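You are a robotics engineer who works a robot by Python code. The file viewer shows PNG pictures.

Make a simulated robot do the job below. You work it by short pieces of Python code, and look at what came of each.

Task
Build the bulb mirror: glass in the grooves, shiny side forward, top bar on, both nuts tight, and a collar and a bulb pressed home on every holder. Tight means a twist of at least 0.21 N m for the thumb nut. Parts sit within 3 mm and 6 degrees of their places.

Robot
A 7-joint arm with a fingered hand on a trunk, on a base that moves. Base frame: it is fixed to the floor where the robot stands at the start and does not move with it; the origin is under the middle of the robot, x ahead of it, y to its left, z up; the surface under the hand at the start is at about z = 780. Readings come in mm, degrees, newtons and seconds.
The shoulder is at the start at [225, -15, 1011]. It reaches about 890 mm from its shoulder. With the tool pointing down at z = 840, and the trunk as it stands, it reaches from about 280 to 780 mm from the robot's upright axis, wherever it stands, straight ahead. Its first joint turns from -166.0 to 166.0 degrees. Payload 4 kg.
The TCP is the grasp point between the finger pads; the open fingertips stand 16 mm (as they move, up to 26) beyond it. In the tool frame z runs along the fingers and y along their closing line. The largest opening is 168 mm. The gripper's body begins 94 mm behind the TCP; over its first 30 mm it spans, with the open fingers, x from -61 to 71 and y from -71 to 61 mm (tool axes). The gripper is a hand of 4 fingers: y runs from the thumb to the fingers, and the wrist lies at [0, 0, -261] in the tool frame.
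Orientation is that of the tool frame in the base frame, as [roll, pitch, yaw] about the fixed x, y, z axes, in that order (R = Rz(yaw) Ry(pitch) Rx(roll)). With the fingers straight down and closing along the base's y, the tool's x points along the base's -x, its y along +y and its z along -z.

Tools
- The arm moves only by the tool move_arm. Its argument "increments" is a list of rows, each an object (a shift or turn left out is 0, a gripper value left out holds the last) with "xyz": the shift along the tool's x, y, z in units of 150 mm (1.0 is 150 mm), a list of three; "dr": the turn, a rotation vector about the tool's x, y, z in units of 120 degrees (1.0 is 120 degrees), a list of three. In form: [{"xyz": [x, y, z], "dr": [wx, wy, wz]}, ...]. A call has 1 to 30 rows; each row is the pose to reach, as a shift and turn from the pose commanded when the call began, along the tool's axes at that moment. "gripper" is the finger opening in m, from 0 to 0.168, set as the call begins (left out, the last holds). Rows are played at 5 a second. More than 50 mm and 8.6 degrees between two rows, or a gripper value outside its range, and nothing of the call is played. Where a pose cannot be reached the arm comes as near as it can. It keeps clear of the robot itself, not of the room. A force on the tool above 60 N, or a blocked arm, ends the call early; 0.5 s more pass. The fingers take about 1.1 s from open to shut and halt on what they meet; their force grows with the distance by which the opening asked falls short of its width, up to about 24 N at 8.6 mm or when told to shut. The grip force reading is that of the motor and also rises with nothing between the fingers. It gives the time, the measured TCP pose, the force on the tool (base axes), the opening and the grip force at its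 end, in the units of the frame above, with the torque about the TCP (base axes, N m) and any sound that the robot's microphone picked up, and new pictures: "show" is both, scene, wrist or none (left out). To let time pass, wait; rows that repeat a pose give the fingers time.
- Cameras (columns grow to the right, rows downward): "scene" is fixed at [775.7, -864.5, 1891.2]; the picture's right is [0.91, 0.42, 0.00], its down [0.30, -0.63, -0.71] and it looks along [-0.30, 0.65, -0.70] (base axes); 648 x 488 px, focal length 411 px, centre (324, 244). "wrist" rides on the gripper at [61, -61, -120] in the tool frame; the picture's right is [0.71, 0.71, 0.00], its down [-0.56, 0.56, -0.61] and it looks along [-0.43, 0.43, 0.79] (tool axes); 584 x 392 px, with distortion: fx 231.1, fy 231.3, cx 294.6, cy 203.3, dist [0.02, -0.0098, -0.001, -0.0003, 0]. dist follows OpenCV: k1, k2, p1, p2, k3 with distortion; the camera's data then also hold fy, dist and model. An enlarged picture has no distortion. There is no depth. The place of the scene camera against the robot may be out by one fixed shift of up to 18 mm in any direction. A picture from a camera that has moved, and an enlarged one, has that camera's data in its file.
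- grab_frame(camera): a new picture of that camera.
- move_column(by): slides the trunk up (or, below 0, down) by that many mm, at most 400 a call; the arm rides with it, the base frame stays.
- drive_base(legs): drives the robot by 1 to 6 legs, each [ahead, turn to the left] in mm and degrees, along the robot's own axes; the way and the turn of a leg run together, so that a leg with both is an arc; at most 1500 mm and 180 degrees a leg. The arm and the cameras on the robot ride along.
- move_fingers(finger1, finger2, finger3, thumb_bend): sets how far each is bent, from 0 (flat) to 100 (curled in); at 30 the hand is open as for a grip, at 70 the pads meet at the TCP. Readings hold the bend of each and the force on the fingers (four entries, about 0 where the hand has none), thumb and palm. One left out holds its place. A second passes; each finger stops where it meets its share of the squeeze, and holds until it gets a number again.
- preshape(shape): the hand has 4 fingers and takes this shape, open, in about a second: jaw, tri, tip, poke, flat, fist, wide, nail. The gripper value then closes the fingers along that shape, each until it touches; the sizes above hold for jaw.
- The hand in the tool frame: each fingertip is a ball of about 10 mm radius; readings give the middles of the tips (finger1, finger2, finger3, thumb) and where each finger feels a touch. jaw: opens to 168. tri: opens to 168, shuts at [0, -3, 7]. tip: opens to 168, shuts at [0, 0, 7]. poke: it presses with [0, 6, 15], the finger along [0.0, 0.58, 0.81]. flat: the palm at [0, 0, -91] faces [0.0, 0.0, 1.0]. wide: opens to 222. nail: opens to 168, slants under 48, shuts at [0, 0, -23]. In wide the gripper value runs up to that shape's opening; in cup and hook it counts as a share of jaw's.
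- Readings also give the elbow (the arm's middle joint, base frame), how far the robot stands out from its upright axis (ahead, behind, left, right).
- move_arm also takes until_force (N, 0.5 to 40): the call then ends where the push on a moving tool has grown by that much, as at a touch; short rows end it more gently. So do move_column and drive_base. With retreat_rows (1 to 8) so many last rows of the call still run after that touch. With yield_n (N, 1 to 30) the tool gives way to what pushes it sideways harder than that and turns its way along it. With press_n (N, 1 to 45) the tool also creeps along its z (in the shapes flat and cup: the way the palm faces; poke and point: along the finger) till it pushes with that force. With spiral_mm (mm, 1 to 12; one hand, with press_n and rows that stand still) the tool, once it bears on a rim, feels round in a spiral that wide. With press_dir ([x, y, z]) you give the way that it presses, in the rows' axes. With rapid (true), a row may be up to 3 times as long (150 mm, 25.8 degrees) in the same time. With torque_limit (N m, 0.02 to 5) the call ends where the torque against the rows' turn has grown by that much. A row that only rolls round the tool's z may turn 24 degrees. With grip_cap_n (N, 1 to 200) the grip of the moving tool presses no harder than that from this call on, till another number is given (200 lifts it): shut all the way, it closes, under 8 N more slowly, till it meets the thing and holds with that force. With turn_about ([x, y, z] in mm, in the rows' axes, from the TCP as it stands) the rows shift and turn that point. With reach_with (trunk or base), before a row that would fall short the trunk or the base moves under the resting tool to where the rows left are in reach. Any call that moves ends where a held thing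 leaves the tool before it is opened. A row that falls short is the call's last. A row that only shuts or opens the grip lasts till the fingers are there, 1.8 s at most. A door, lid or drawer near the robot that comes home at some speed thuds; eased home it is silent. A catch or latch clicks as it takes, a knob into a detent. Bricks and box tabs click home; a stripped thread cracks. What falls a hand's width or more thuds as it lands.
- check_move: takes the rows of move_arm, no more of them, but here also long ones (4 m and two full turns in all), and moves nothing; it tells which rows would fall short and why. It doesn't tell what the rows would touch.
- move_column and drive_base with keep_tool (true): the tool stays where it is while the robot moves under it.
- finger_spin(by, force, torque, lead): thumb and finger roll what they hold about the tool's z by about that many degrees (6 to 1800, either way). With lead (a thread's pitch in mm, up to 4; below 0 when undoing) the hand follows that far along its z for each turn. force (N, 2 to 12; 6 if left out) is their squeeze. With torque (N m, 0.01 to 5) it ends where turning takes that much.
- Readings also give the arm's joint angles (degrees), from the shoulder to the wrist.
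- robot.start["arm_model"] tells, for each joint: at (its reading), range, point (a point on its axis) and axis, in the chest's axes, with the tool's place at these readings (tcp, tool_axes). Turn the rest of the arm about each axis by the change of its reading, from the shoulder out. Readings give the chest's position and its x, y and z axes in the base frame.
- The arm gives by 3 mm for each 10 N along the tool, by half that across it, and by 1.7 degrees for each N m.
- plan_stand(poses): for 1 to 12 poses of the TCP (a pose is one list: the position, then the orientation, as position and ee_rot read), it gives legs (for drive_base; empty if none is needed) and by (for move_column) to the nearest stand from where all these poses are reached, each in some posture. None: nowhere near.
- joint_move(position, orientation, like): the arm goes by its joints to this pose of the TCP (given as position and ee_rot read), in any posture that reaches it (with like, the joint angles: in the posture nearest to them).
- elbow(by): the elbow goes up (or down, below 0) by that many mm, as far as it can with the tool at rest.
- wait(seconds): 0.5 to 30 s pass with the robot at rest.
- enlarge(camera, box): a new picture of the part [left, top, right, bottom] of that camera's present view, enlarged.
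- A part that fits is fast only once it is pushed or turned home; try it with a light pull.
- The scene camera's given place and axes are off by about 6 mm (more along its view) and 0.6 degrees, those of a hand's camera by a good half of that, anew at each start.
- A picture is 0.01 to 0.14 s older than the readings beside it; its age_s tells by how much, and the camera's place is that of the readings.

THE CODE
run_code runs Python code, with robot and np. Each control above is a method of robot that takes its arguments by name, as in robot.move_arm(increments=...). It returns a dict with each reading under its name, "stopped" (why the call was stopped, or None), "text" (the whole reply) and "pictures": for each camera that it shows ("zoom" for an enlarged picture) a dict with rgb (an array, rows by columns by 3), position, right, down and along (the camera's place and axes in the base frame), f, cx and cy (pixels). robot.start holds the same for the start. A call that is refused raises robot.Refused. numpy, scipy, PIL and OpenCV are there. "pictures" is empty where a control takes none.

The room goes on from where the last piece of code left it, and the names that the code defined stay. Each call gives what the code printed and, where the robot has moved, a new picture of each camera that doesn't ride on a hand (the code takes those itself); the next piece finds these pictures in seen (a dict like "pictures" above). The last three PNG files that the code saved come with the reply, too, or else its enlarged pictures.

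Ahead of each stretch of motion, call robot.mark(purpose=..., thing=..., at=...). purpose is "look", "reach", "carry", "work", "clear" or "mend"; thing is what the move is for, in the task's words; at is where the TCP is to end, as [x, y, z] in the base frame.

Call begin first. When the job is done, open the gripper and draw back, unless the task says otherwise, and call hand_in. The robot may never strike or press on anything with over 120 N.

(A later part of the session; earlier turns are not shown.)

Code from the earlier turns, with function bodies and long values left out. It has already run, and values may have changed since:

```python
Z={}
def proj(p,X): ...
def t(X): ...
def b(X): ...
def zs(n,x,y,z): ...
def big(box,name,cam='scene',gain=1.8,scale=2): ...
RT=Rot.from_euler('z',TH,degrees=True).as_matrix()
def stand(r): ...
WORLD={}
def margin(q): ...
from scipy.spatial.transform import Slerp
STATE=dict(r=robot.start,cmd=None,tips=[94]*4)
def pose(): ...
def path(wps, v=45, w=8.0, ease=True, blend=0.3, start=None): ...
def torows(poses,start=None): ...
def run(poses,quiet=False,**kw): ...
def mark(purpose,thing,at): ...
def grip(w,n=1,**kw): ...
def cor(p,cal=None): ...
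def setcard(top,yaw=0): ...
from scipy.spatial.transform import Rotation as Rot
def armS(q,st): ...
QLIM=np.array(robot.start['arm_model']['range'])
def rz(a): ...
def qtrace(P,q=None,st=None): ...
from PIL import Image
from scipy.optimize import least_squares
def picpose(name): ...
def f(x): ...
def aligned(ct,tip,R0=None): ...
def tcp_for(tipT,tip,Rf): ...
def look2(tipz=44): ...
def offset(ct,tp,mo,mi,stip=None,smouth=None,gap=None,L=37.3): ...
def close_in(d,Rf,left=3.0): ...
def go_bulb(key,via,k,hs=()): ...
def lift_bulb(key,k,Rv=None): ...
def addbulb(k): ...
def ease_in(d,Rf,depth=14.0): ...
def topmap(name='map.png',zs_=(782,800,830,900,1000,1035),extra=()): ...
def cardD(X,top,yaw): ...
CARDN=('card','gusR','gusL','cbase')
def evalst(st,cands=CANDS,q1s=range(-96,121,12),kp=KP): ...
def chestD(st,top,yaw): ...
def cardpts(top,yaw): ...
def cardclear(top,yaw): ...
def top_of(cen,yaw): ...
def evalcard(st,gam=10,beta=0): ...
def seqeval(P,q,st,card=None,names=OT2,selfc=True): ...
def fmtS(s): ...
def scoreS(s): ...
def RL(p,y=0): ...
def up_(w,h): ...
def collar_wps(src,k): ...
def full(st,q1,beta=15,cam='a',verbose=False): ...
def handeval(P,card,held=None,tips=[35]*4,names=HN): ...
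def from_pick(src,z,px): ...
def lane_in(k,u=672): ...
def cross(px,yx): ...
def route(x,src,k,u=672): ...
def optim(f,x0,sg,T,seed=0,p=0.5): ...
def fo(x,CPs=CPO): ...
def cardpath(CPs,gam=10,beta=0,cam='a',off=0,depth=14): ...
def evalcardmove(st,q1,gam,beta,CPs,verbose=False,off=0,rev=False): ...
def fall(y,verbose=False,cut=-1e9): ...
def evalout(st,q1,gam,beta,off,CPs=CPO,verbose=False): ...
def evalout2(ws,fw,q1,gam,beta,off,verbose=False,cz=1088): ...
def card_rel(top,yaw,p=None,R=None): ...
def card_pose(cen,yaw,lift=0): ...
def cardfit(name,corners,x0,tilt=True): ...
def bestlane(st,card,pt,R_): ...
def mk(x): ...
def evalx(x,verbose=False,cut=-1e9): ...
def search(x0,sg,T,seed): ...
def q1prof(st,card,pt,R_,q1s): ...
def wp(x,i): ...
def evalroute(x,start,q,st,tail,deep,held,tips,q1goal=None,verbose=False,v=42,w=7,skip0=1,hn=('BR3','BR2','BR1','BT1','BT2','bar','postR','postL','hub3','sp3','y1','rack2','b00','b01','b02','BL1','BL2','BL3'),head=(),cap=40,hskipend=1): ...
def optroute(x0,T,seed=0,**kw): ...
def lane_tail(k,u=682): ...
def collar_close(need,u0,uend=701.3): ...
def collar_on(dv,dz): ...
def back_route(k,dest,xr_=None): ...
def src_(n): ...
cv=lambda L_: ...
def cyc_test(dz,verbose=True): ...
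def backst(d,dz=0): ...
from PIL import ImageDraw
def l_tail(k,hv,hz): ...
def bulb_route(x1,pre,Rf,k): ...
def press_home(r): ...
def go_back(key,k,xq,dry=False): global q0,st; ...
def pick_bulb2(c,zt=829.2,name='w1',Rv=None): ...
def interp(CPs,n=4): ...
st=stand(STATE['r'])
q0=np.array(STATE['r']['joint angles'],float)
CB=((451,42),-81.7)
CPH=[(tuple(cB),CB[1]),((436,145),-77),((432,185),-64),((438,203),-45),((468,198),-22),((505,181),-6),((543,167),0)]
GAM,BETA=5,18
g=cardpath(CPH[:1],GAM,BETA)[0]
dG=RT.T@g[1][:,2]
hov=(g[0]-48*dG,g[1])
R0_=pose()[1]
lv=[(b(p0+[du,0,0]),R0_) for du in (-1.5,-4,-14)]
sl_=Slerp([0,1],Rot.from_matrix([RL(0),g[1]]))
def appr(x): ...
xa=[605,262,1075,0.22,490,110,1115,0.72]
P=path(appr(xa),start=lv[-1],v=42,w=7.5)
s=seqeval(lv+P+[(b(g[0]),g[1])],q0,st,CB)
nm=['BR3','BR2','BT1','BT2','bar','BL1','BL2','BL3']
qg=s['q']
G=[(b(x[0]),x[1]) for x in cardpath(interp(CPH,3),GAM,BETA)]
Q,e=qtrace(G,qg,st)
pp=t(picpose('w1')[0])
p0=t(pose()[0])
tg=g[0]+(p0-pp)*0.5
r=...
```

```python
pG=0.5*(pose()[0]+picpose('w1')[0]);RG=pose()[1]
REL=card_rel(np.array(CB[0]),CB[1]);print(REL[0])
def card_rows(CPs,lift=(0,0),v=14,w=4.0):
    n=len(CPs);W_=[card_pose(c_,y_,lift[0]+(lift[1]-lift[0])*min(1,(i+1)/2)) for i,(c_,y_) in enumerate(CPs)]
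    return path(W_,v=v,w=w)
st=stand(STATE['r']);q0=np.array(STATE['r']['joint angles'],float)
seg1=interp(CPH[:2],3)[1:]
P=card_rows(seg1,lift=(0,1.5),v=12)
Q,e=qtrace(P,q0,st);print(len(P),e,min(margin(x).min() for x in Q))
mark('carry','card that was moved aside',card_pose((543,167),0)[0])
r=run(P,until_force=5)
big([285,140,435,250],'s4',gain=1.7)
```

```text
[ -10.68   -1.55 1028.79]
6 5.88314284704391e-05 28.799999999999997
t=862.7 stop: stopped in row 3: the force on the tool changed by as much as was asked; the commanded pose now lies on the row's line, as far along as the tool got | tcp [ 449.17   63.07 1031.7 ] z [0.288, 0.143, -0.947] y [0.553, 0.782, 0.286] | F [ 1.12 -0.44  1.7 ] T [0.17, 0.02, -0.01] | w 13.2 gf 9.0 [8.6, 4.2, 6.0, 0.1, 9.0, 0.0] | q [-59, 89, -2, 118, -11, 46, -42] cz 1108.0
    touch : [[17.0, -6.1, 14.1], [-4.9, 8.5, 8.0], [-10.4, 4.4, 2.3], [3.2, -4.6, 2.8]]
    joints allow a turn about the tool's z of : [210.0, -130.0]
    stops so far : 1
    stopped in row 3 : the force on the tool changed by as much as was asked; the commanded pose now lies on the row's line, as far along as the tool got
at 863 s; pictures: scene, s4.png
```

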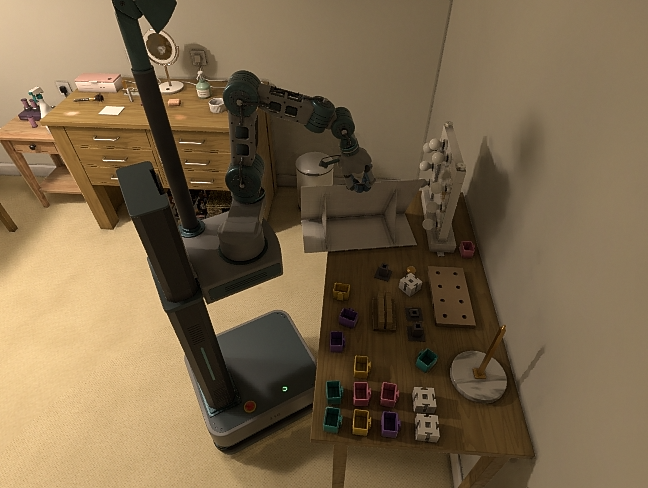

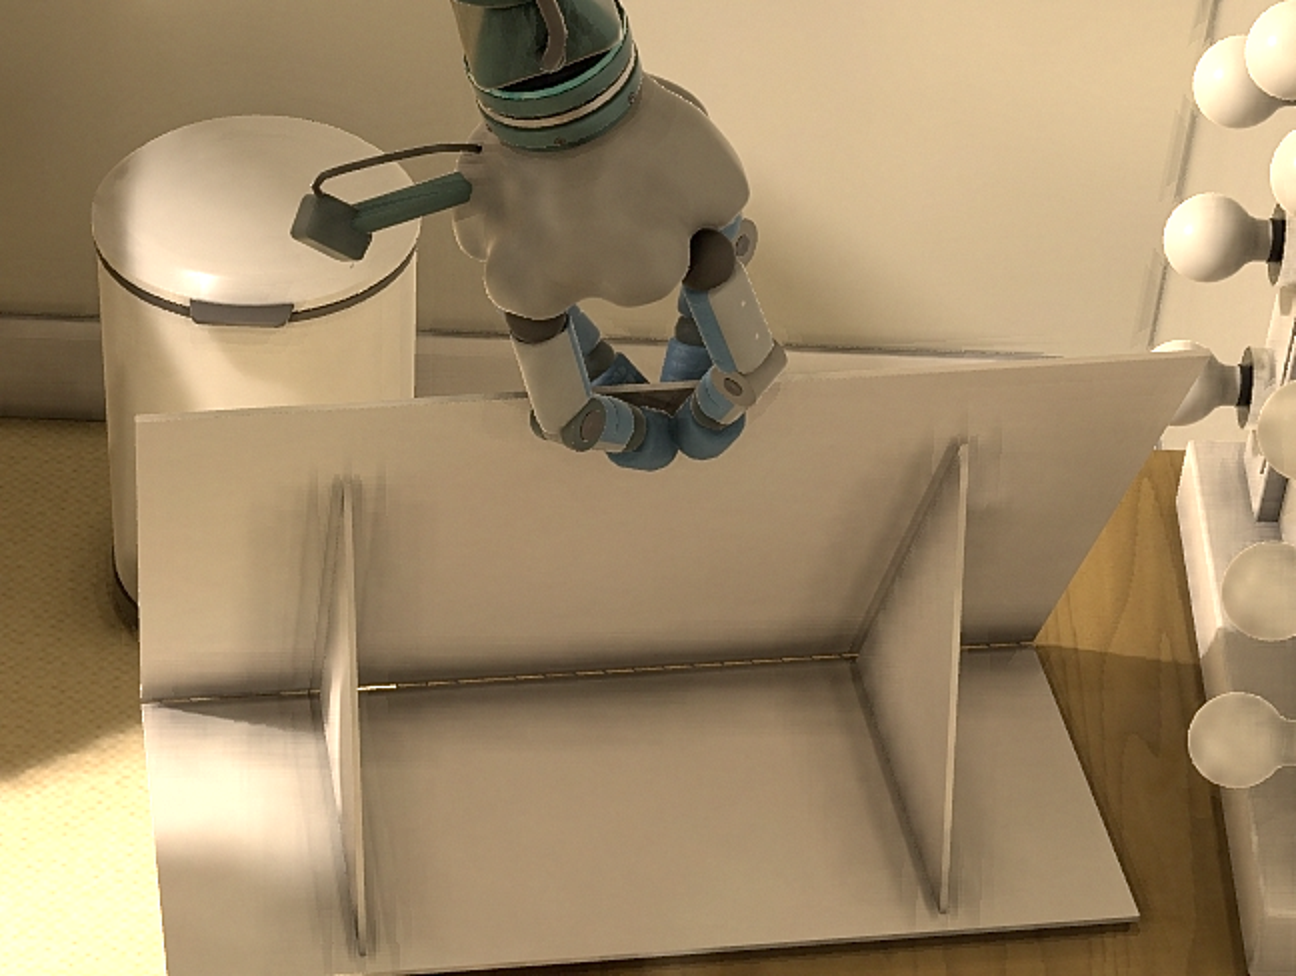

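```python
print([np.round(zs('s4',*p,z),1).tolist() for p,z in (((135,416),1046),((1210,351),1046),((141,703),783),((1035,644),783))])
pT,RTl=t(pose()[0]),pose()[1];dT=RT.T@RTl[:,2];gp=pT+6.5*dT
F0=np.array([428.5,196.5]);y0=-80.2
Y=rz(y0).T@(gp-np.r_[F0,780.3]);RR=np.hypot(Y[0],Y[2]);a0=np.degrees(np.arctan2(Y[0],Y[2]));print(Y,RR,a0)
Rrel=rz(y0).T@RT.T@RTl;YOFF=Y[1]
def hang(F,yaw,a,h):
    M=rz(yaw);g_=np.r_[F,780.3+h]+M@[RR*np.sin(np.radians(a)),YOFF,RR*np.cos(np.radians(a))]
    Rt=M@Rrel;return g_-6.5*Rt[:,2],RT@Rt
def hangpts(F,yaw,a,h):
    pts=[]
    for v_ in np.linspace(-211,211,30):
        for s_ in np.linspace(0,1,12): pts+=[(155*s_,v_,262*s_),(198*s_,v_,2)]
    for v_ in (-130,130):
        for s_ in np.linspace(0,1,8): pts.append((190-50*s_,v_,230*s_))
    X=np.array(pts)@Rot.from_euler('y',-(30.6-a),degrees=True).as_matrix().T
    return X@rz(yaw).T+np.r_[F,780.3+h]
from scipy.spatial import cKDTree
def hangcheck(K,q,show_=True):
    P=[(b(x[0]),x[1]) for x in (hang(*k) for k in K)];Q,e=qtrace(P,q,st);Q=Q[1:]
    for k,x,p in zip(K,Q,P):
        X=hangpts(*k);o=sorted((round(float(WORLD[n](X).min())),n) for n in WORLD if n not in CARDN+('table',))
        S=armS(x,st);da=(cKDTree(X).query(t(S[:,:3]))[0]-S[:,3]).min()
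        if show_: print(np.round(k[0]),np.round(k[1:],1),'tcp',np.round(t(p[0])),o[:2],'arm',round(da),'m',round(margin(x).min()),np.round(x).astype(int))
    print('e',e);return P
K1=[((428.5,196.5),-80.2,a0-3,1.5),((428,197),-80.2,22,3.5),((427,198),-80,17,6),((425,200),-79.5,13,10),((420,210),-79,11,15)]
K2=[((408,240),-75,11,16),((386,266),-63,11,16),((370,266),-45,11,16),((380,232),-22,11,16),((410,192),-6,11,16),((444,168),0,11,12)]
K3=[((444,168),0,11,1),((444,168),0,20,1),((444,168),0,30.6,0.5)]
st=stand(STATE['r']);q0=np.array(STATE['r']['joint angles'],float)
_=hangcheck(K1+K2+K3,q0)
```

```text
[[244.5, 23.7, 1046.0], [659.8, 92.6, 1046.0], [220.8, 156.0, 783.0], [635.6, 225.1, 783.0]]
[134.41  -0.34 245.24] 279.66080924722513 28.72525846849516
[428. 196.] [-80.2  25.7   1.5] tcp [ 447.   76. 1040.] [(43, 'fbase'), (44, 'BR3')] arm 114 m 31 [-60  87  -2 116 -10  48 -40]
[428 197] [-80.2  22.    3.5] tcp [ 444.   93. 1049.] [(40, 'BT1'), (43, 'fbase')] arm 118 m 33 [-61  85  -2 114  -9  49 -37]
[427 198] [-80  17   6] tcp [ 439.  116. 1060.] [(34, 'BR1'), (37, 'BT1')] arm 123 m 36 [-62  82  -1 111  -7  51 -34]
[425 200] [-79.5  13.   10. ] tcp [ 434.  137. 1069.] [(21, 'BR1'), (47, 'BT1')] arm 127 m 38 [-64  79  -1 109  -5  53 -32]
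[420 210] [-79  11  15] tcp [ 428.  157. 1076.] [(21, 'BR1'), (49, 'BT2')] arm 127 m 40 [-65  76   0 107  -3  55 -30]
[408 240] [-75  11  16] tcp [ 420.  187. 1077.] [(54, 'BR1'), (54, 'BT2')] arm 127 m 43 [-66  73   2 104  -3  55 -30]
[386 266] [-63  11  16] tcp [ 408.  217. 1077.] [(70, 'fbase'), (72, 'BL1')] arm 127 m 44 [-65  71   3 103  -9  56 -35]
[370 266] [-45  11  16] tcp [ 406.  226. 1077.] [(32, 'BL1'), (73, 'hL1')] arm 127 m 45 [-61  71   4 102 -22  57 -46]
[380 232] [-22  11  16] tcp [ 429.  210. 1077.] [(62, 'BL1'), (89, 'sp3')] arm 127 m 44 [-51  70   9  96 -40  62 -60]
[410 192] [-6 11 16] tcp [ 463.  184. 1077.] [(63, 'sp3'), (69, 'BL1')] arm 127 m 28 [-40  65  16  88 -56  67 -66]
[444 168] [ 0 11 12] tcp [ 498.  166. 1073.] [(47, 'sp3'), (49, 'BL1')] arm 127 m 19 [-30  57  22  81 -65  70 -65]
[444 168] [ 0 11  1] tcp [ 498.  166. 1062.] [(43, 'sp3b'), (46, 'sp3')] arm 127 m 23 [-34  61  23  81 -61  69 -69]
[444 168] [ 0 20  1] tcp [ 540.  166. 1050.] [(35, 'sp3b'), (44, 'ball')] arm 128 m 21 [-26  52  30  73 -63  69 -66]
[444 168] [ 0.  30.6  0.5] tcp [ 587.  166. 1028.] [(31, 'sp3b'), (39, 'ball')] arm 130 m 20 [-16  41  38  64 -64  69 -64]
e 0.0001781647360931715
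at 863 s; pictures: none, as the robot has not moved
```

```python
K1=[((428,196.5),-80.2,a0-3,2),((425,197),-80.2,22,4),((421,198),-80,17,6.5),((417,200),-79.5,13,10.5),((413,208),-79,11,16)]
_=hangcheck(K1,q0)
P=path([hang(*k) for k in K1],v=11,w=4)
print(len(P))
mark('mend','card that was moved aside',hang(*K1[-1])[0])
r=run(P+[P[-1]]*2,grip_cap_n=18,gripper=0.0,until_force=12)
big([285,135,435,265],'s4',gain=1.7)
big([100,20,490,300],'w1',cam='wrist',gain=1.2)
```

```text
[428. 196.] [-80.2  25.7   2. ] tcp [ 446.   76. 1040.] [(43, 'fbase'), (45, 'BR3')] arm 114 m 31 [-60  87  -2 116 -10  48 -40]
[425 197] [-80.2  22.    4. ] tcp [ 441.   93. 1050.] [(42, 'BT1'), (46, 'fbase')] arm 116 m 33 [-61  85  -2 114  -9  50 -37]
[421 198] [-80.   17.    6.5] tcp [ 433.  116. 1060.] [(37, 'BR1'), (42, 'BT1')] arm 119 m 35 [-63  82  -2 112  -7  51 -34]
[417 200] [-79.5  13.   10.5] tcp [ 426.  137. 1069.] [(27, 'BR1'), (54, 'BT1')] arm 124 m 37 [-65  79  -2 110  -5  53 -32]
[413 208] [-79  11  16] tcp [ 421.  155. 1077.] [(26, 'BR1'), (56, 'BT2')] arm 127 m 39 [-66  77  -1 108  -3  55 -30]
e 1.6736418584492446e-05
12
t=868.7 stop: None | tcp [ 421.28  153.8  1079.4 ] z [0.288, 0.142, -0.947] y [0.536, 0.795, 0.282] | F [-0.17  0.39 -3.  ] T [-0.02, 0.01, -0.01] | w 13.1 gf 17.8 [12.5, 13.3, 13.0, 0.0, 21.2, 0.0] | q [-65, 75, -2, 108, -2, 55, -30] cz 1108.0
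    mean force : [-0.18, 0.01, -2.72]
    touch : [[9.2, -5.3, 5.0], [-3.6, 6.6, 3.7], [-6.3, 2.0, 4.2], [2.1, -5.0, 3.7]]
    joints allow a turn about the tool's z of : [200.0, -140.0]
    stops so far : 1
at 869 s; pictures: scene, s4.png, w1.png
```

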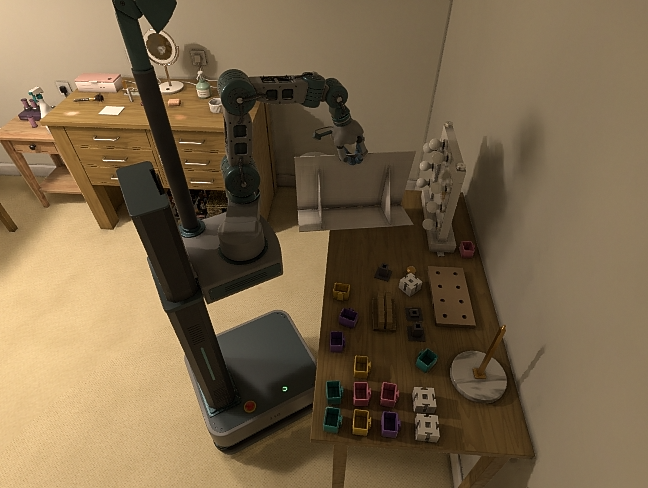

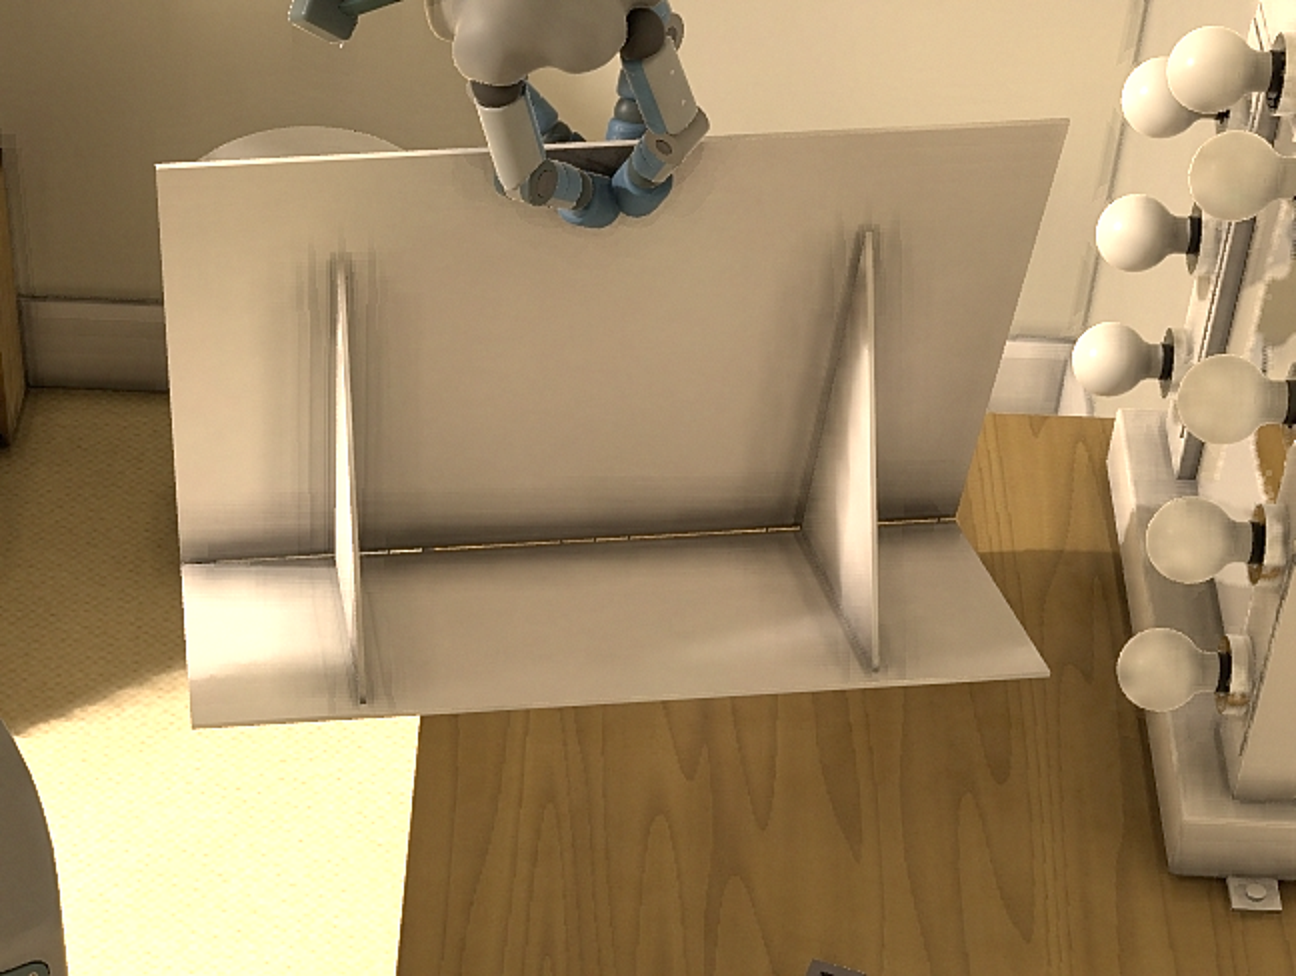

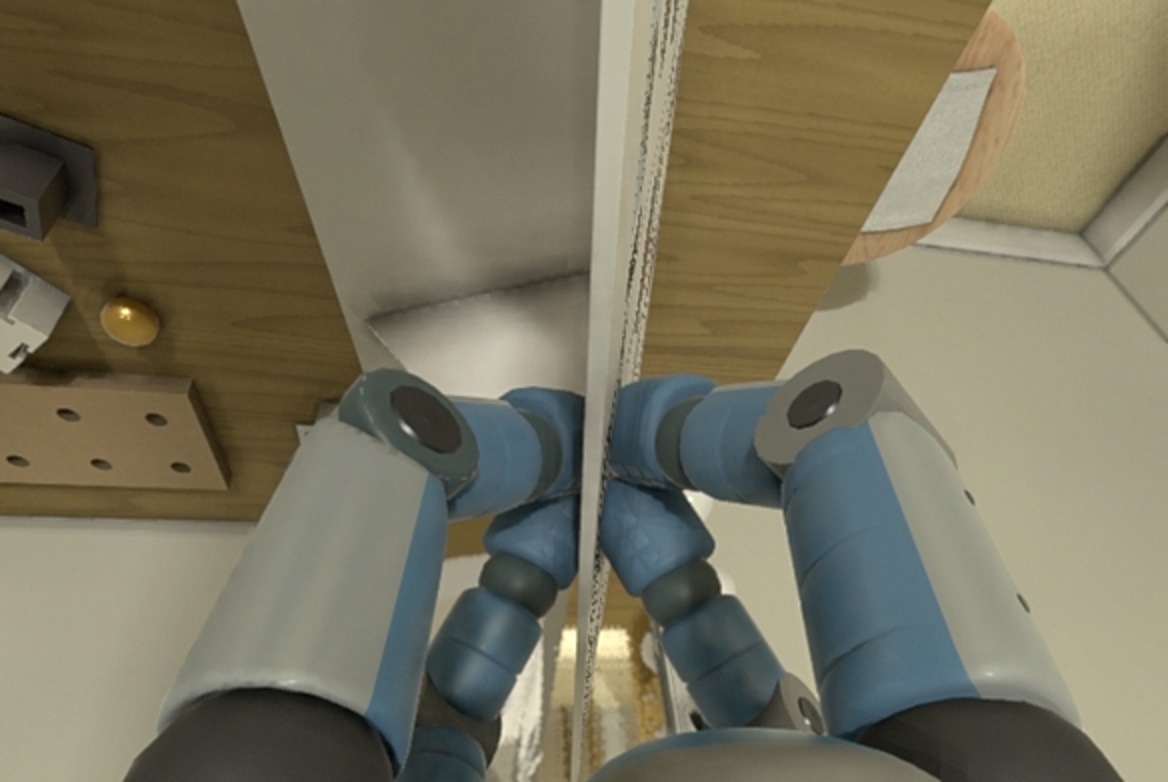

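```python
flat=np.array([[242.9,16.4,1042.0],[658.6,75.2,1042.0],[249.1,-31.6,783.0],[663.2,29.3,783.0],[221.5,158.3,783.0],[637.8,216.0,783.0]])
Fm=np.r_[flat[4:,:2].mean(0),780.3];CM=(flat-Fm)@rz(-81.9);print(np.round(CM,1))
def fit6(name,px,x0):
    c=cor(Z[name]);idx=[i for i,p in enumerate(px) if p is not None]
    def W(x): return CM@(rz(x[3])@Rot.from_euler('yx',[-x[4],x[5]],degrees=True).as_matrix()).T+x[:3]
    s=least_squares(lambda x:np.concatenate([proj(c,b(W(x)[i]))-np.array(px[i]) for i in idx]),x0)
    print('F',np.round(s.x[:3],1),'yaw,tilt,roll',np.round(s.x[3:],1),'res',np.round(s.fun,1));print(np.round(W(s.x),1));return s.x
x6=fit6('s4',[(156,164),(1070,119),(192,727),(1049,677),(182,563),(957,520)],[413,208,796,-79,20,0])
```

```text
[[ 142.7 -208.9  261.7]
 [ 143.1  210.9  261.7]
 [ 191.1 -209.6    2.7]
 [ 189.2  209.     2.7]
 [  -0.8 -210.1    2.7]
 [   0.8  210.1    2.7]]
F [412.  214.7 807.2] yaw,tilt,roll [-81.3  16.   -0. ] res [ 0.5  2.   0.9  2.5 -2.1 -1.7  1.1 -4.3 -2.   0.5  1.6  1. ]
[[ 215.5  118.5 1098.1]
 [ 630.5  181.9 1098.1]
 [ 232.7    2.   862.5]
 [ 646.1   67.4  861.8]
 [ 204.1  184.2  809.6]
 [ 619.7  246.6  809.9]]
at 869 s; pictures: none, as the robot has not moved
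```

```python
st=stand(STATE['r']);q0=np.array(STATE['r']['joint angles'],float)
K2=[((402,236),-73,11,17),((380,260),-60,11,17),((367,260),-42,11,17),((382,228),-20,11,17),((416,190),-4,11,17),((458,166),2.3,11,13)]
K3=[((458,166),2.3,11,1),((452,166),2.3,20,1),((452,166),2.3,30.6,0.5)]
_=hangcheck(K2+K3,q0)
P=path([hang(*k) for k in K2],v=17,w=4.2);print(len(P))
mark('carry','card that was moved aside',hang(*K3[-1])[0])
r=run(P+[P[-1]])
big([335,135,475,265],'s4',gain=1.7)
```

```text
[402 236] [-73  11  17] tcp [ 416.  184. 1078.] [(59, 'BR1'), (61, 'BT2')] arm 127 m 41 [-65  73   0 106  -5  55 -31]
[380 260] [-60  11  17] tcp [ 405.  212. 1078.] [(72, 'BL1'), (73, 'fbase')] arm 127 m 42 [-64  71   1 105 -12  56 -37]
[367 260] [-42  11  17] tcp [ 406.  222. 1078.] [(34, 'BL1'), (76, 'hL1')] arm 127 m 44 [-59  71   3 103 -24  58 -48]
[382 228] [-20  11  17] tcp [ 432.  207. 1078.] [(65, 'BL1'), (84, 'sp3')] arm 127 m 42 [-49  69   9  96 -42  63 -61]
[416 190] [-4 11 17] tcp [ 470.  184. 1078.] [(64, 'sp3'), (68, 'BL1')] arm 127 m 25 [-37  62  17  86 -59  68 -65]
[458 166] [ 2.3 11.  13. ] tcp [ 512.  166. 1074.] [(32, 'BR1'), (41, 'BL1')] arm 127 m 15 [-25  51  24  77 -69  70 -62]
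[458 166] [ 2.3 11.   1. ] tcp [ 512.  166. 1062.] [(37, 'BR1'), (39, 'sp3b')] arm 127 m 19 [-29  56  26  77 -65  70 -67]
[452 166] [ 2.3 20.   1. ] tcp [ 548.  168. 1050.] [(35, 'sp3b'), (47, 'ball')] arm 128 m 17 [-21  47  32  71 -67  70 -64]
[452 166] [ 2.3 30.6  0.5] tcp [ 595.  169. 1028.] [(32, 'sp3b'), (44, 'ball')] arm 130 m 17 [-10  32  40  61 -67  70 -60]
e 0.00016697639630577362
23
t=874.0 stop: None | tcp [ 512.15  167.02 1073.4 ] z [-0.105, 0.307, -0.946] y [-0.703, 0.649, 0.289] | F [-0.78  0.2  -2.8 ] T [0.01, 0.04, 0.0] | w 13.3 gf 18.0 [13.0, 14.4, 13.9, 0.0, 22.2, 0.0] | q [-23, 49, 23, 79, -68, 70, -63] cz 1108.0
    touch : [[8.7, -4.7, 5.5], [-4.2, 6.3, 1.5], [-6.9, 2.1, 4.3], [2.0, -5.0, 4.6]]
    joints allow a turn about the tool's z of : [240.0, -120.0]
    stops so far : 1
at 874 s; pictures: scene, s4.png
```

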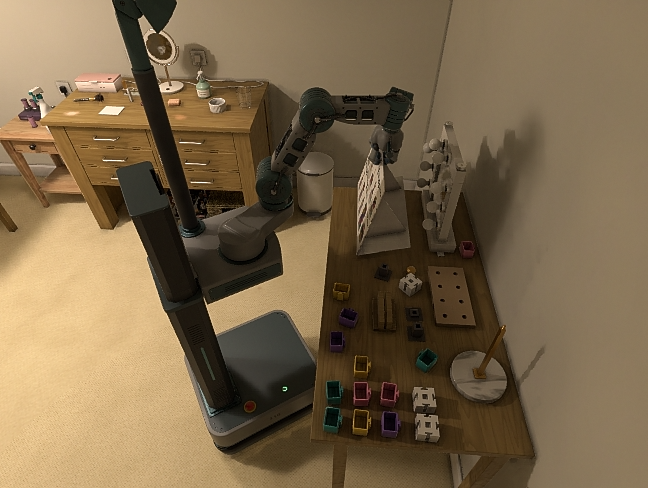

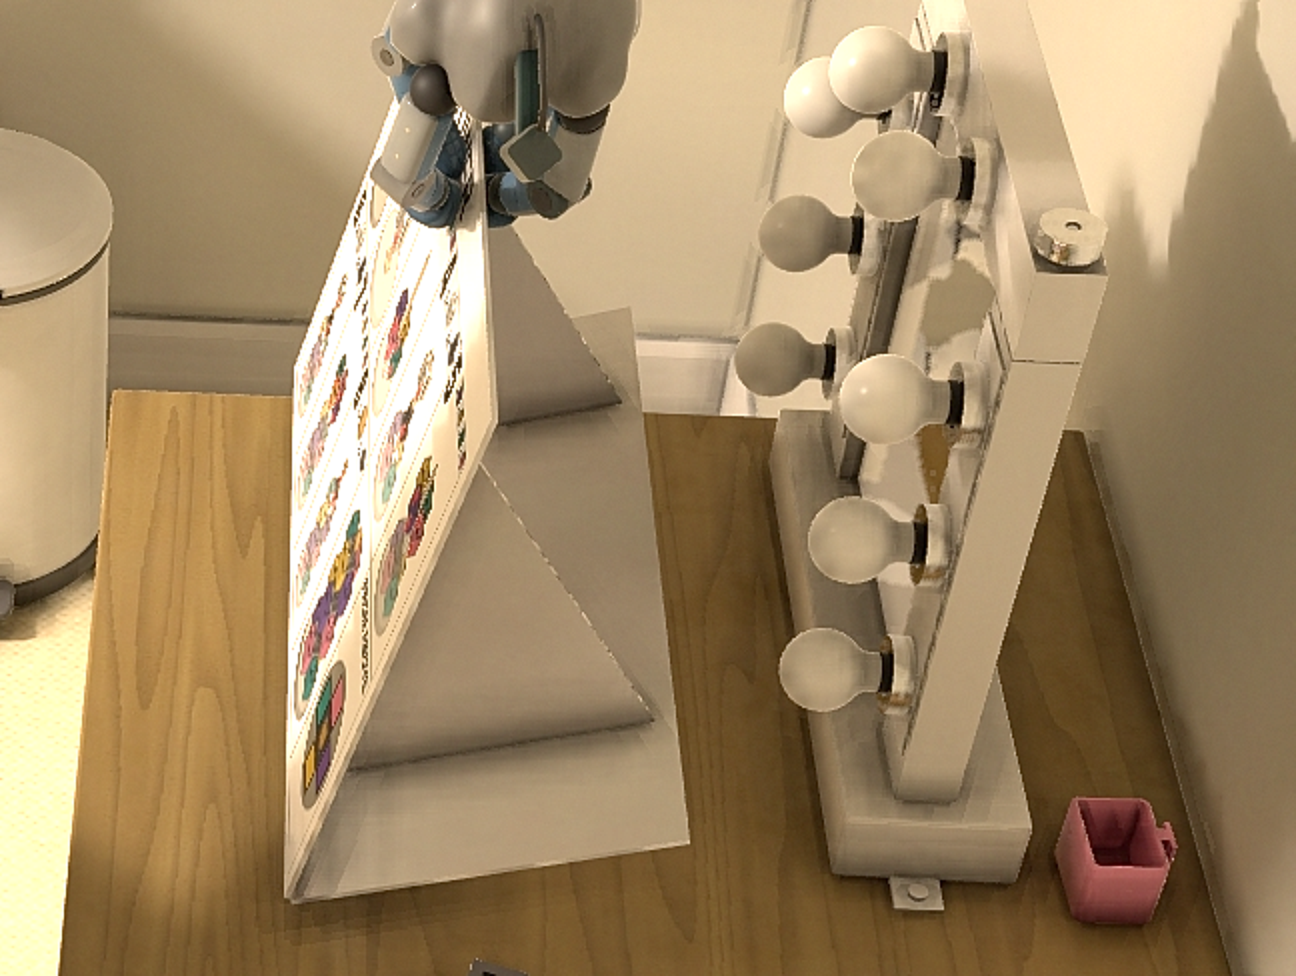

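```python
x6=fit6('s4',[(496,423),None,(690,843),(632,307),(293,897),(297,365)],[452,166,796,0,16,0])
pT=t(pose()[0]);gp=pT+6.5*(RT.T@pose()[1][:,2]);print(gp,np.linalg.norm((gp-x6[:3])[[0,2]]),np.degrees(np.arctan2(*(gp-x6[:3])[[0,2]])))
```

```text
F [446.  170.5 801.6] yaw,tilt,roll [ 0.1 15.2  0.7] res [ 0.4  1.5  3.5 -2.5 -2.1  0.3 -4.5  0.3  2.7  0.3]
[[ 515.7  -41.8 1088.9]
 [ 515.2  378.  1094.1]
 [ 630.1  -39.3  851.6]
 [ 627.4  379.2  856.2]
 [ 444.9  -39.6  801.4]
 [ 445.6  380.6  806.9]]
[ 511.47  169.02 1067.25] 273.64397566448645 13.849887065719695
at 874 s; pictures: none, as the robot has not moved
```

```python
p0=t(pose()[0]);Rc_=hang((458,166),2.3,11,13)[1]
P=[(b(p0+dd),Rc_) for dd in ([3,-1,-3],[7,-2.5,-8],[9,-3,-12],[9,-3,-15],[9,-3,-17.5],[9,-3,-20],[9,-3,-22.5],[9,-3,-25])]
r=run(P,until_force=2.2)
big([335,135,475,265],'s4',gain=1.7)
```

```text
t=876.0 stop: stopped in row 7: the force on the tool changed by as much as was asked; the commanded pose now lies on the row's line, as far along as the tool got | tcp [ 520.64  163.46 1058.  ] z [-0.104, 0.302, -0.948] y [-0.703, 0.652, 0.284] | F [-0.32  0.02 -3.7 ] T [-0.04, -0.01, 0.0] | w 13.6 gf 17.7 [14.0, 13.7, 14.0, 0.0, 22.6, 0.1] | q [-28, 55, 28, 76, -66, 70, -67] cz 1108.4
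    touch : [[9.1, -4.0, 4.8], [-4.0, 5.9, 2.4], [-6.9, 1.6, 4.0], [2.0, -4.5, 3.7]]
    joints allow a turn about the tool's z of : [240.0, -120.0]
    stops so far : 1
    stopped in row 7 : the force on the tool changed by as much as was asked; the commanded pose now lies on the row's line, as far along as the tool got
at 876 s; pictures: scene, s4.png
```

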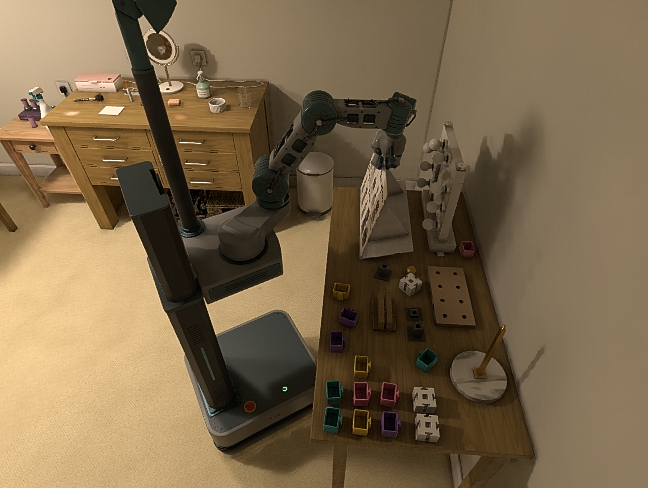

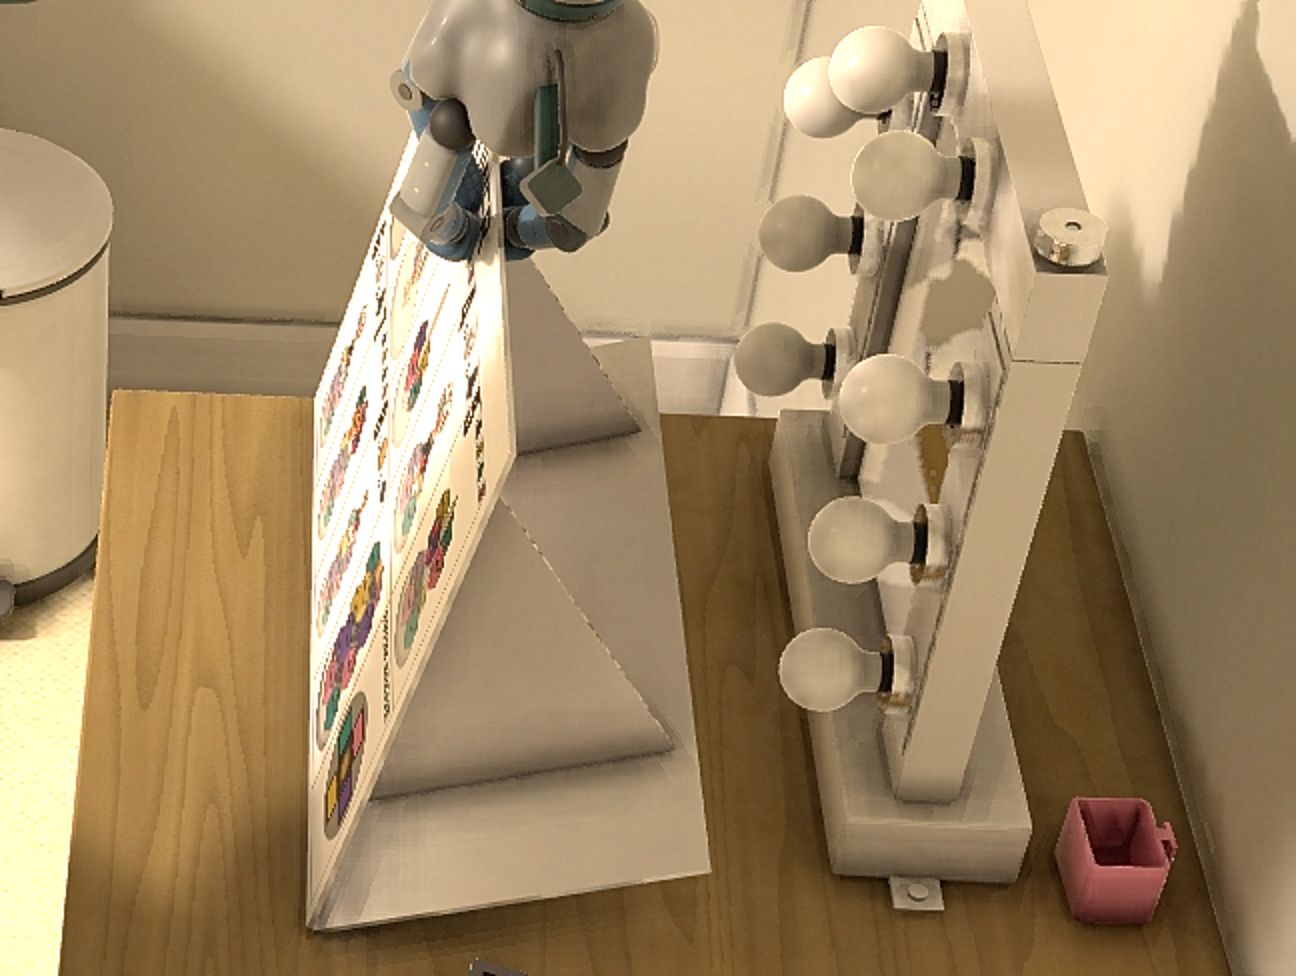

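```python
p0=t(pose()[0]);dT=RT.T@Rc_[:,2];gp=p0+6.5*dT
Fu=450.0;a_s=np.degrees(np.arctan2(gp[0]-Fu,gp[2]-3.5-780.3));print(gp,a_s)
def arcp(a):
    R_=np.interp(a,[a_s,29],[277.6,279.6]);return (np.array([Fu+R_*np.sin(np.radians(a)),gp[1],780.3+R_*np.cos(np.radians(a))])-6.5*dT,Rc_)
W_=[arcp(a) for a in (a_s+0.4,17,20,23,26,28.5,29.8,30.5)]
P=[(b(w[0]),w[1]) for w in W_]
st=stand(STATE['r']);q0=np.array(STATE['r']['joint angles'],float);Q,e=qtrace(P,q0,st);print(e,np.round(Q[-1]),W_[-1][0])
print(handeval(P,((0,0),0),None,[34]*4,names=['BT1','BT2','BR3','BL3','bar'])[:3])
r=run(P+[P[-1]],grip_cap_n=9,gripper=0.0,until_force=9)
big([335,135,475,265],'s4',gain=1.7)
```

```text
[ 519.96  165.44 1051.84] 14.628001346640817
0.00017505554042477616 [-12.  36.  40.  62. -67.  70. -62.] [ 592.58  163.46 1027.37]
[(34, 'BT2', 7), (35, 'BT1', 7), (44, 'BR3', 7)]
t=879.9 stop: stopped in row 8: the force on the tool changed by as much as was asked; the commanded pose now lies on the row's line, as far along as the tool got | tcp [ 583.39  162.06 1032.9 ] z [-0.121, 0.296, -0.947] y [-0.687, 0.664, 0.295] | F [1.32 0.34 2.5 ] T [-0.14, 0.47, -0.25] | w 14.9 gf 9.6 [23.5, 1.4, 13.7, 0.1, 11.4, 0.1] | q [-10, 33, 38, 64, -68, 70, -59] cz 1108.4
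    touch : [[14.7, -6.3, 14.0], [-5.4, 4.9, 4.3], [-10.4, 4.0, 2.6], [2.8, -5.6, 2.7]]
    joints allow a turn about the tool's z of : [240.0, -120.0]
    stops so far : 1
    stopped in row 8 : the force on the tool changed by as much as was asked; the commanded pose now lies on the row's line, as far along as the tool got
at 880 s; pictures: scene, s4.png
```

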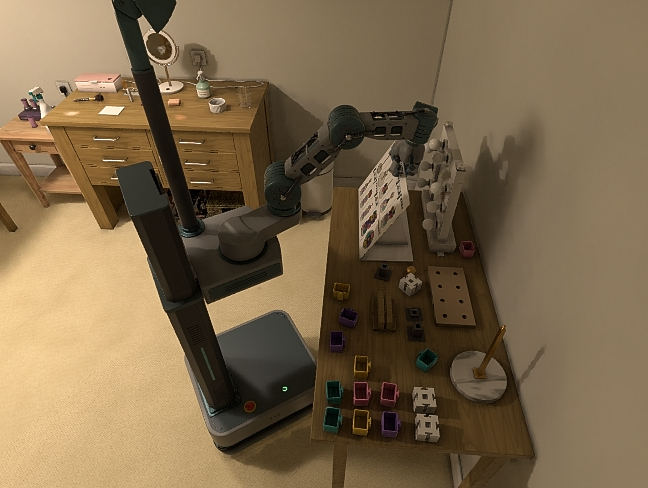

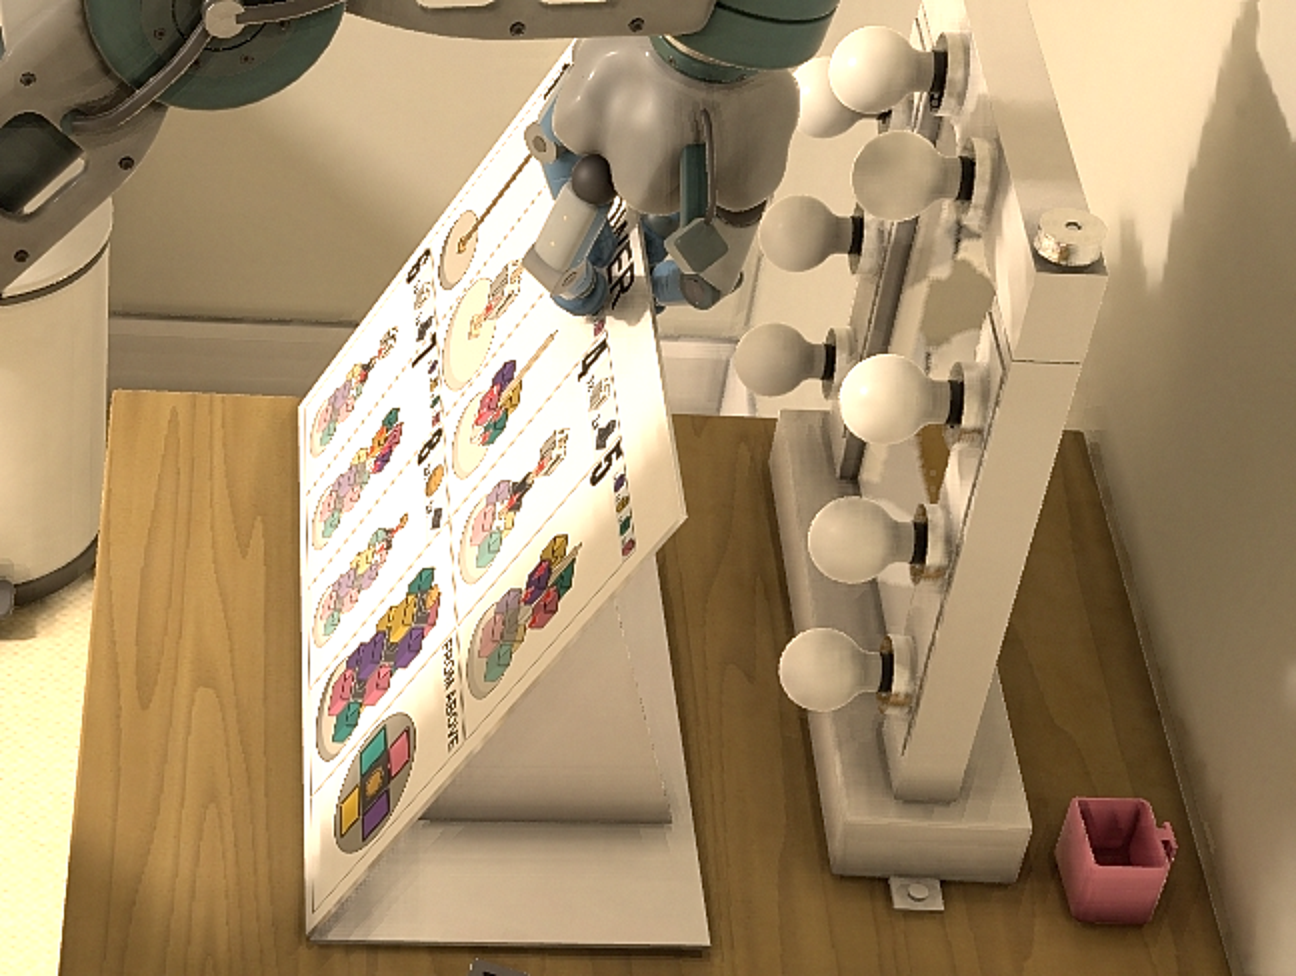

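```python
x6=fit6('s4',[(686,518),None,(710,944),None,(314,936),(303,409)],[452,166,781,0,0,0])
print([np.round(zs('s4',*p,z),1).tolist() for p,z in (((686,518),1042),((710,946),782),((307,941),781),((299,408),783))])
xy=proj(cor(seen['scene']),b((630,-45,782)));big([int(xy[0])-20,int(xy[1])-15,int(xy[0])+20,int(xy[1])+15],'s1',gain=1.9)
p0=t(pose()[0]);R0_=pose()[1];dT=RT.T@R0_[:,2]
for w_,tp_ in ((0.044,32),(0.05,35)):
    P=[(b(p0-dT*s_),R0_) for s_ in (0,10,25,45,62)]
    print(w_,handeval(P,((595,165),2),None,[tp_]*4,names=['BT1','BT2','BR3','BL3','bar'])[:3])
```

```text
F [453.2 167.7 775.9] yaw,tilt,roll [ 1.4  0.2 -0.3] res [-0.4  1.1  2.4  0.3 -1.5 -2.  -0.6  0.6]
[[ 600.4  -36.4 1039.1]
 [ 590.3  383.3 1037. ]
 [ 649.5  -37.1  780.2]
 [ 637.2  381.3  778.2]
 [ 457.7  -42.4  779.7]
 [ 448.8  377.8  777.6]]
[[599.9, -39.4, 1042.0], [647.9, -40.0, 782.0], [455.0, -48.5, 781.0], [446.6, 372.0, 783.0]]
0.044 [(1, 'card', 2), (39, 'BT2', 2), (41, 'BT1', 3)]
0.05 [(3, 'card', 2), (37, 'BT2', 2), (40, 'BT1', 3)]
at 880 s; pictures: s1.png
```

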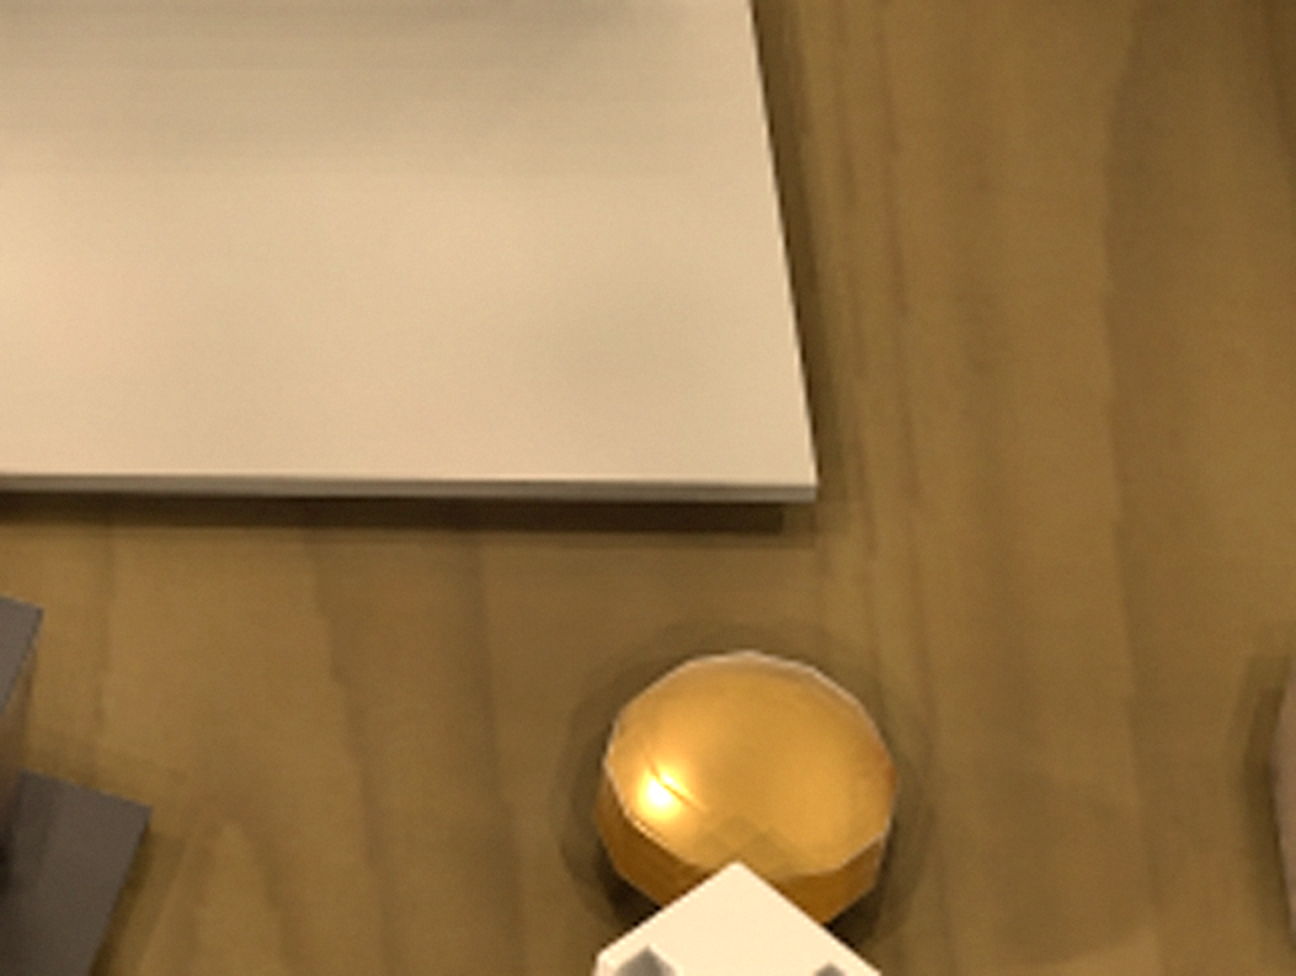

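```python
CH=((595,168),1.4);setcard(*CH)
st=stand(STATE['r']);q0=np.array(STATE['r']['joint angles'],float)
up=[(b(p0-dT*s_+[du,0,0]),R0_) for s_,du in ((6,1.5),(20,3),(40,3))]
P=up+path([(p0-dT*66+[0,0,0],R0_),((470,90,1125),R0_)],start=up[-1],v=36)
s=seqeval(P,q0,st,CH);print(len(P),fmtS(s));print(handeval(P,CH,None,[38]*4,names=['BT1','BT2','BR3','BL3','bar'])[:3],handeval(P[4:],CH,None,[38]*4,names=['BT1','BT2'])[:2])
if s['e']<0.002 and s['card']>25:
    mark('clear','card that was moved aside',(470,90,1125))
    r=grip(0.056,n=1);STATE['tips']=[38]*4
    print(r.get('heard'))
    if not r['stopped'] and r['width']>50:
        r=run(P);print(r.get('heard'))
        big([335,115,475,265],'s4',gain=1.7)
```

```text
10 e0.068 m0(J5) j6 18 j1 -5 oth 93 card 139@0 self 155 step 17 q [25, -10, 5, 93, -73, 70, -46]
[(7, 'card', 0), (33, 'BT2', 1), (38, 'BT1', 2)] [(29, 'card', 0), (54, 'BT1', 0)]
at 880 s; pictures: none, as the robot has not moved
```

```python
print(np.round(s['Q']).astype(int),QLIM)
def turn(Rb,ax,deg): return RT@Rot.from_euler(ax,deg,degrees=True).as_matrix()@RT.T@Rb
up=[(b(p0-dT*s_+[du,0,0]),turn(R0_,'y',-a_)) for s_,du,a_ in ((6,1.5,0),(20,3,1.5),(40,3,4))]
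P=up+path([(p0-dT*62+[-3,0,0],turn(R0_,'y',-8)),((490,90,1120),turn(R0_,'y',-25))],start=up[-1],v=36,w=7)
s=seqeval(P,q0,st,CH);print(len(P),fmtS(s));print(np.round(s['Q']).astype(int));print(handeval(P,CH,None,[38]*4,names=['BT1','BT2','BR3','BL3','bar'])[:3],handeval(P[4:],CH,None,[38]*4,names=['BT1','BT2'])[:2])
print(robot.check_move(increments=torows(P))['text'])
```

```text
[[ -5  27  38  63 -70  71 -56]
 [  8  10  38  59 -76  71 -45]
 [  8  12  37  57 -84  71 -39]
 [  8  12  34  60 -84  71 -38]
 [  9  12  29  65 -84  71 -39]
 [ 20  -3  27  66 -84  71 -35]
 [ 22  -6  20  74 -81  71 -38]
 [ 24  -9  11  86 -74  71 -44]
 [ 25 -10   7  91 -73  70 -45]
 [ 25 -10   5  93 -73  70 -46]] [[-164.  164.]
 [-135.  135.]
 [ -84.  118.]
 [   2.  147.]
 [ -84.   84.]
 [-115.  115.]
 [-172.  172.]]
9 e0.000 m11(J5) j6 18 j1 -77 oth 93 card 139@0 self 174 step 24 q [-77, 114, 19, 76, -42, 62, -101]
[[  -5   27   38   63  -70   71  -56]
 [  -3   25   36   63  -71   71  -54]
 [  -3   26   33   62  -72   72  -54]
 [  -9   34   31   64  -71   72  -58]
 [ -27   57   27   66  -66   71  -69]
 [ -47   82   25   68  -59   69  -82]
 [ -64  101   23   71  -50   66  -92]
 [ -73  110   21   74  -45   63  -98]
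 [ -77  114   19   76  -42   62 -101]]
[(7, 'card', 0), (34, 'BT2', 1), (39, 'BT1', 2)] [(31, 'card', 0), (67, 'BT1', 0)]
every row is in reach
fingertips at the last pose, as now bent (base frame): [[420.0, 251.0, 1106.0], [414.0, 267.0, 1115.0], [429.0, 277.0, 1118.0], [435.0, 261.0, 1112.0]]
at 880 s; pictures: scene
```

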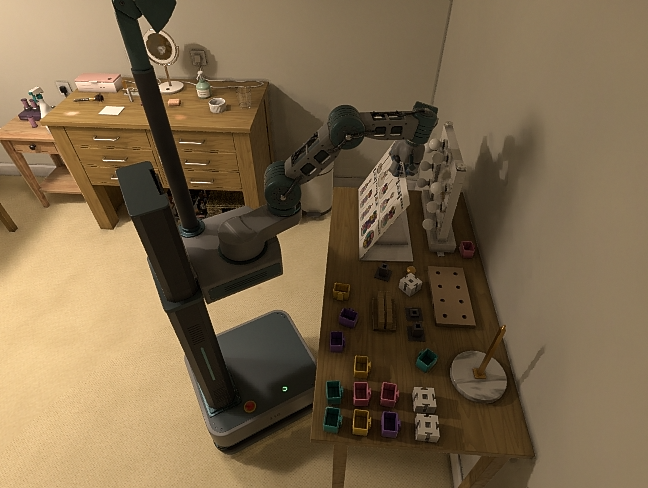

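```python
def rv_(Rb,v_): return RT@Rot.from_rotvec(np.radians(v_)).as_matrix()@RT.T@Rb
def retreat(x):
    r1,r2=np.array(x[0:3]),np.array(x[3:6])
    up=[(b(p0-dT*s_+[du,0,0]),rv_(R0_,r1*f_)) for s_,du,f_ in ((6,1.5,0.15),(20,3,0.45),(40,3,0.8))]
    return up+path([(p0-dT*60+[-3,0,0],rv_(R0_,r1*1.15)),((x[6],x[7],1112),rv_(R0_,r2))],start=up[-1],v=36,w=7)
def fr(x,verbose=False):
    if x[6]>500 or x[7]>120 or x[6]<440 or x[7]<30 or np.linalg.norm(x[:3])>10: return -1e3
    P=retreat(x);Q,e=qtrace(P,q0,st);dq=np.abs(np.diff(Q,axis=0));m=min(margin(x_).min() for x_ in Q)
    h_=handeval(P[:4],CH,None,[38]*4,names=['BT1','BT2']);h2=handeval(P[4:],CH,None,[38]*4,names=['BT1','BT2'])
    if verbose: print(np.round(x),e,m,h_[:2],h2[:2]);print(np.round(Q).astype(int))
    return -np.linalg.norm(dq,axis=1).sum()-2*dq.max()-20*max(0,6.5-h_[0][0])-3*max(0,25-h2[0][0])-8*max(0,10-m)-3000*max(0,e-0.002)
xb,fb,it=optim(fr,[0,-4,0,0,-12,0,490,90],[2,2,2,4,4,4,10,10],30);print(it,fb);fr(xb,True)
```

```text
1574 -46.31059681425071
[  1.  -6.  -5.  -8.  -7.   9. 498. 118.] 6.078703407226753e-05 10.743962330107834 [(7, 'card', 0), (35, 'BT2', 1)] [(26, 'card', 0), (62, 'BT1', 0)]
[[-10  33  38  64 -68  70 -59]
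 [-11  34  37  64 -68  70 -59]
 [-12  37  35  65 -67  70 -60]
 [-12  38  32  65 -67  70 -59]
 [-14  40  30  66 -67  70 -59]
 [-16  43  27  68 -68  71 -60]
 [-19  46  23  71 -69  74 -62]
 [-22  49  20  74 -71  78 -64]
 [-24  51  18  76 -73  80 -65]
 [-25  52  17  76 -73  80 -66]]
at 880 s; pictures: none, as the robot has not moved
```

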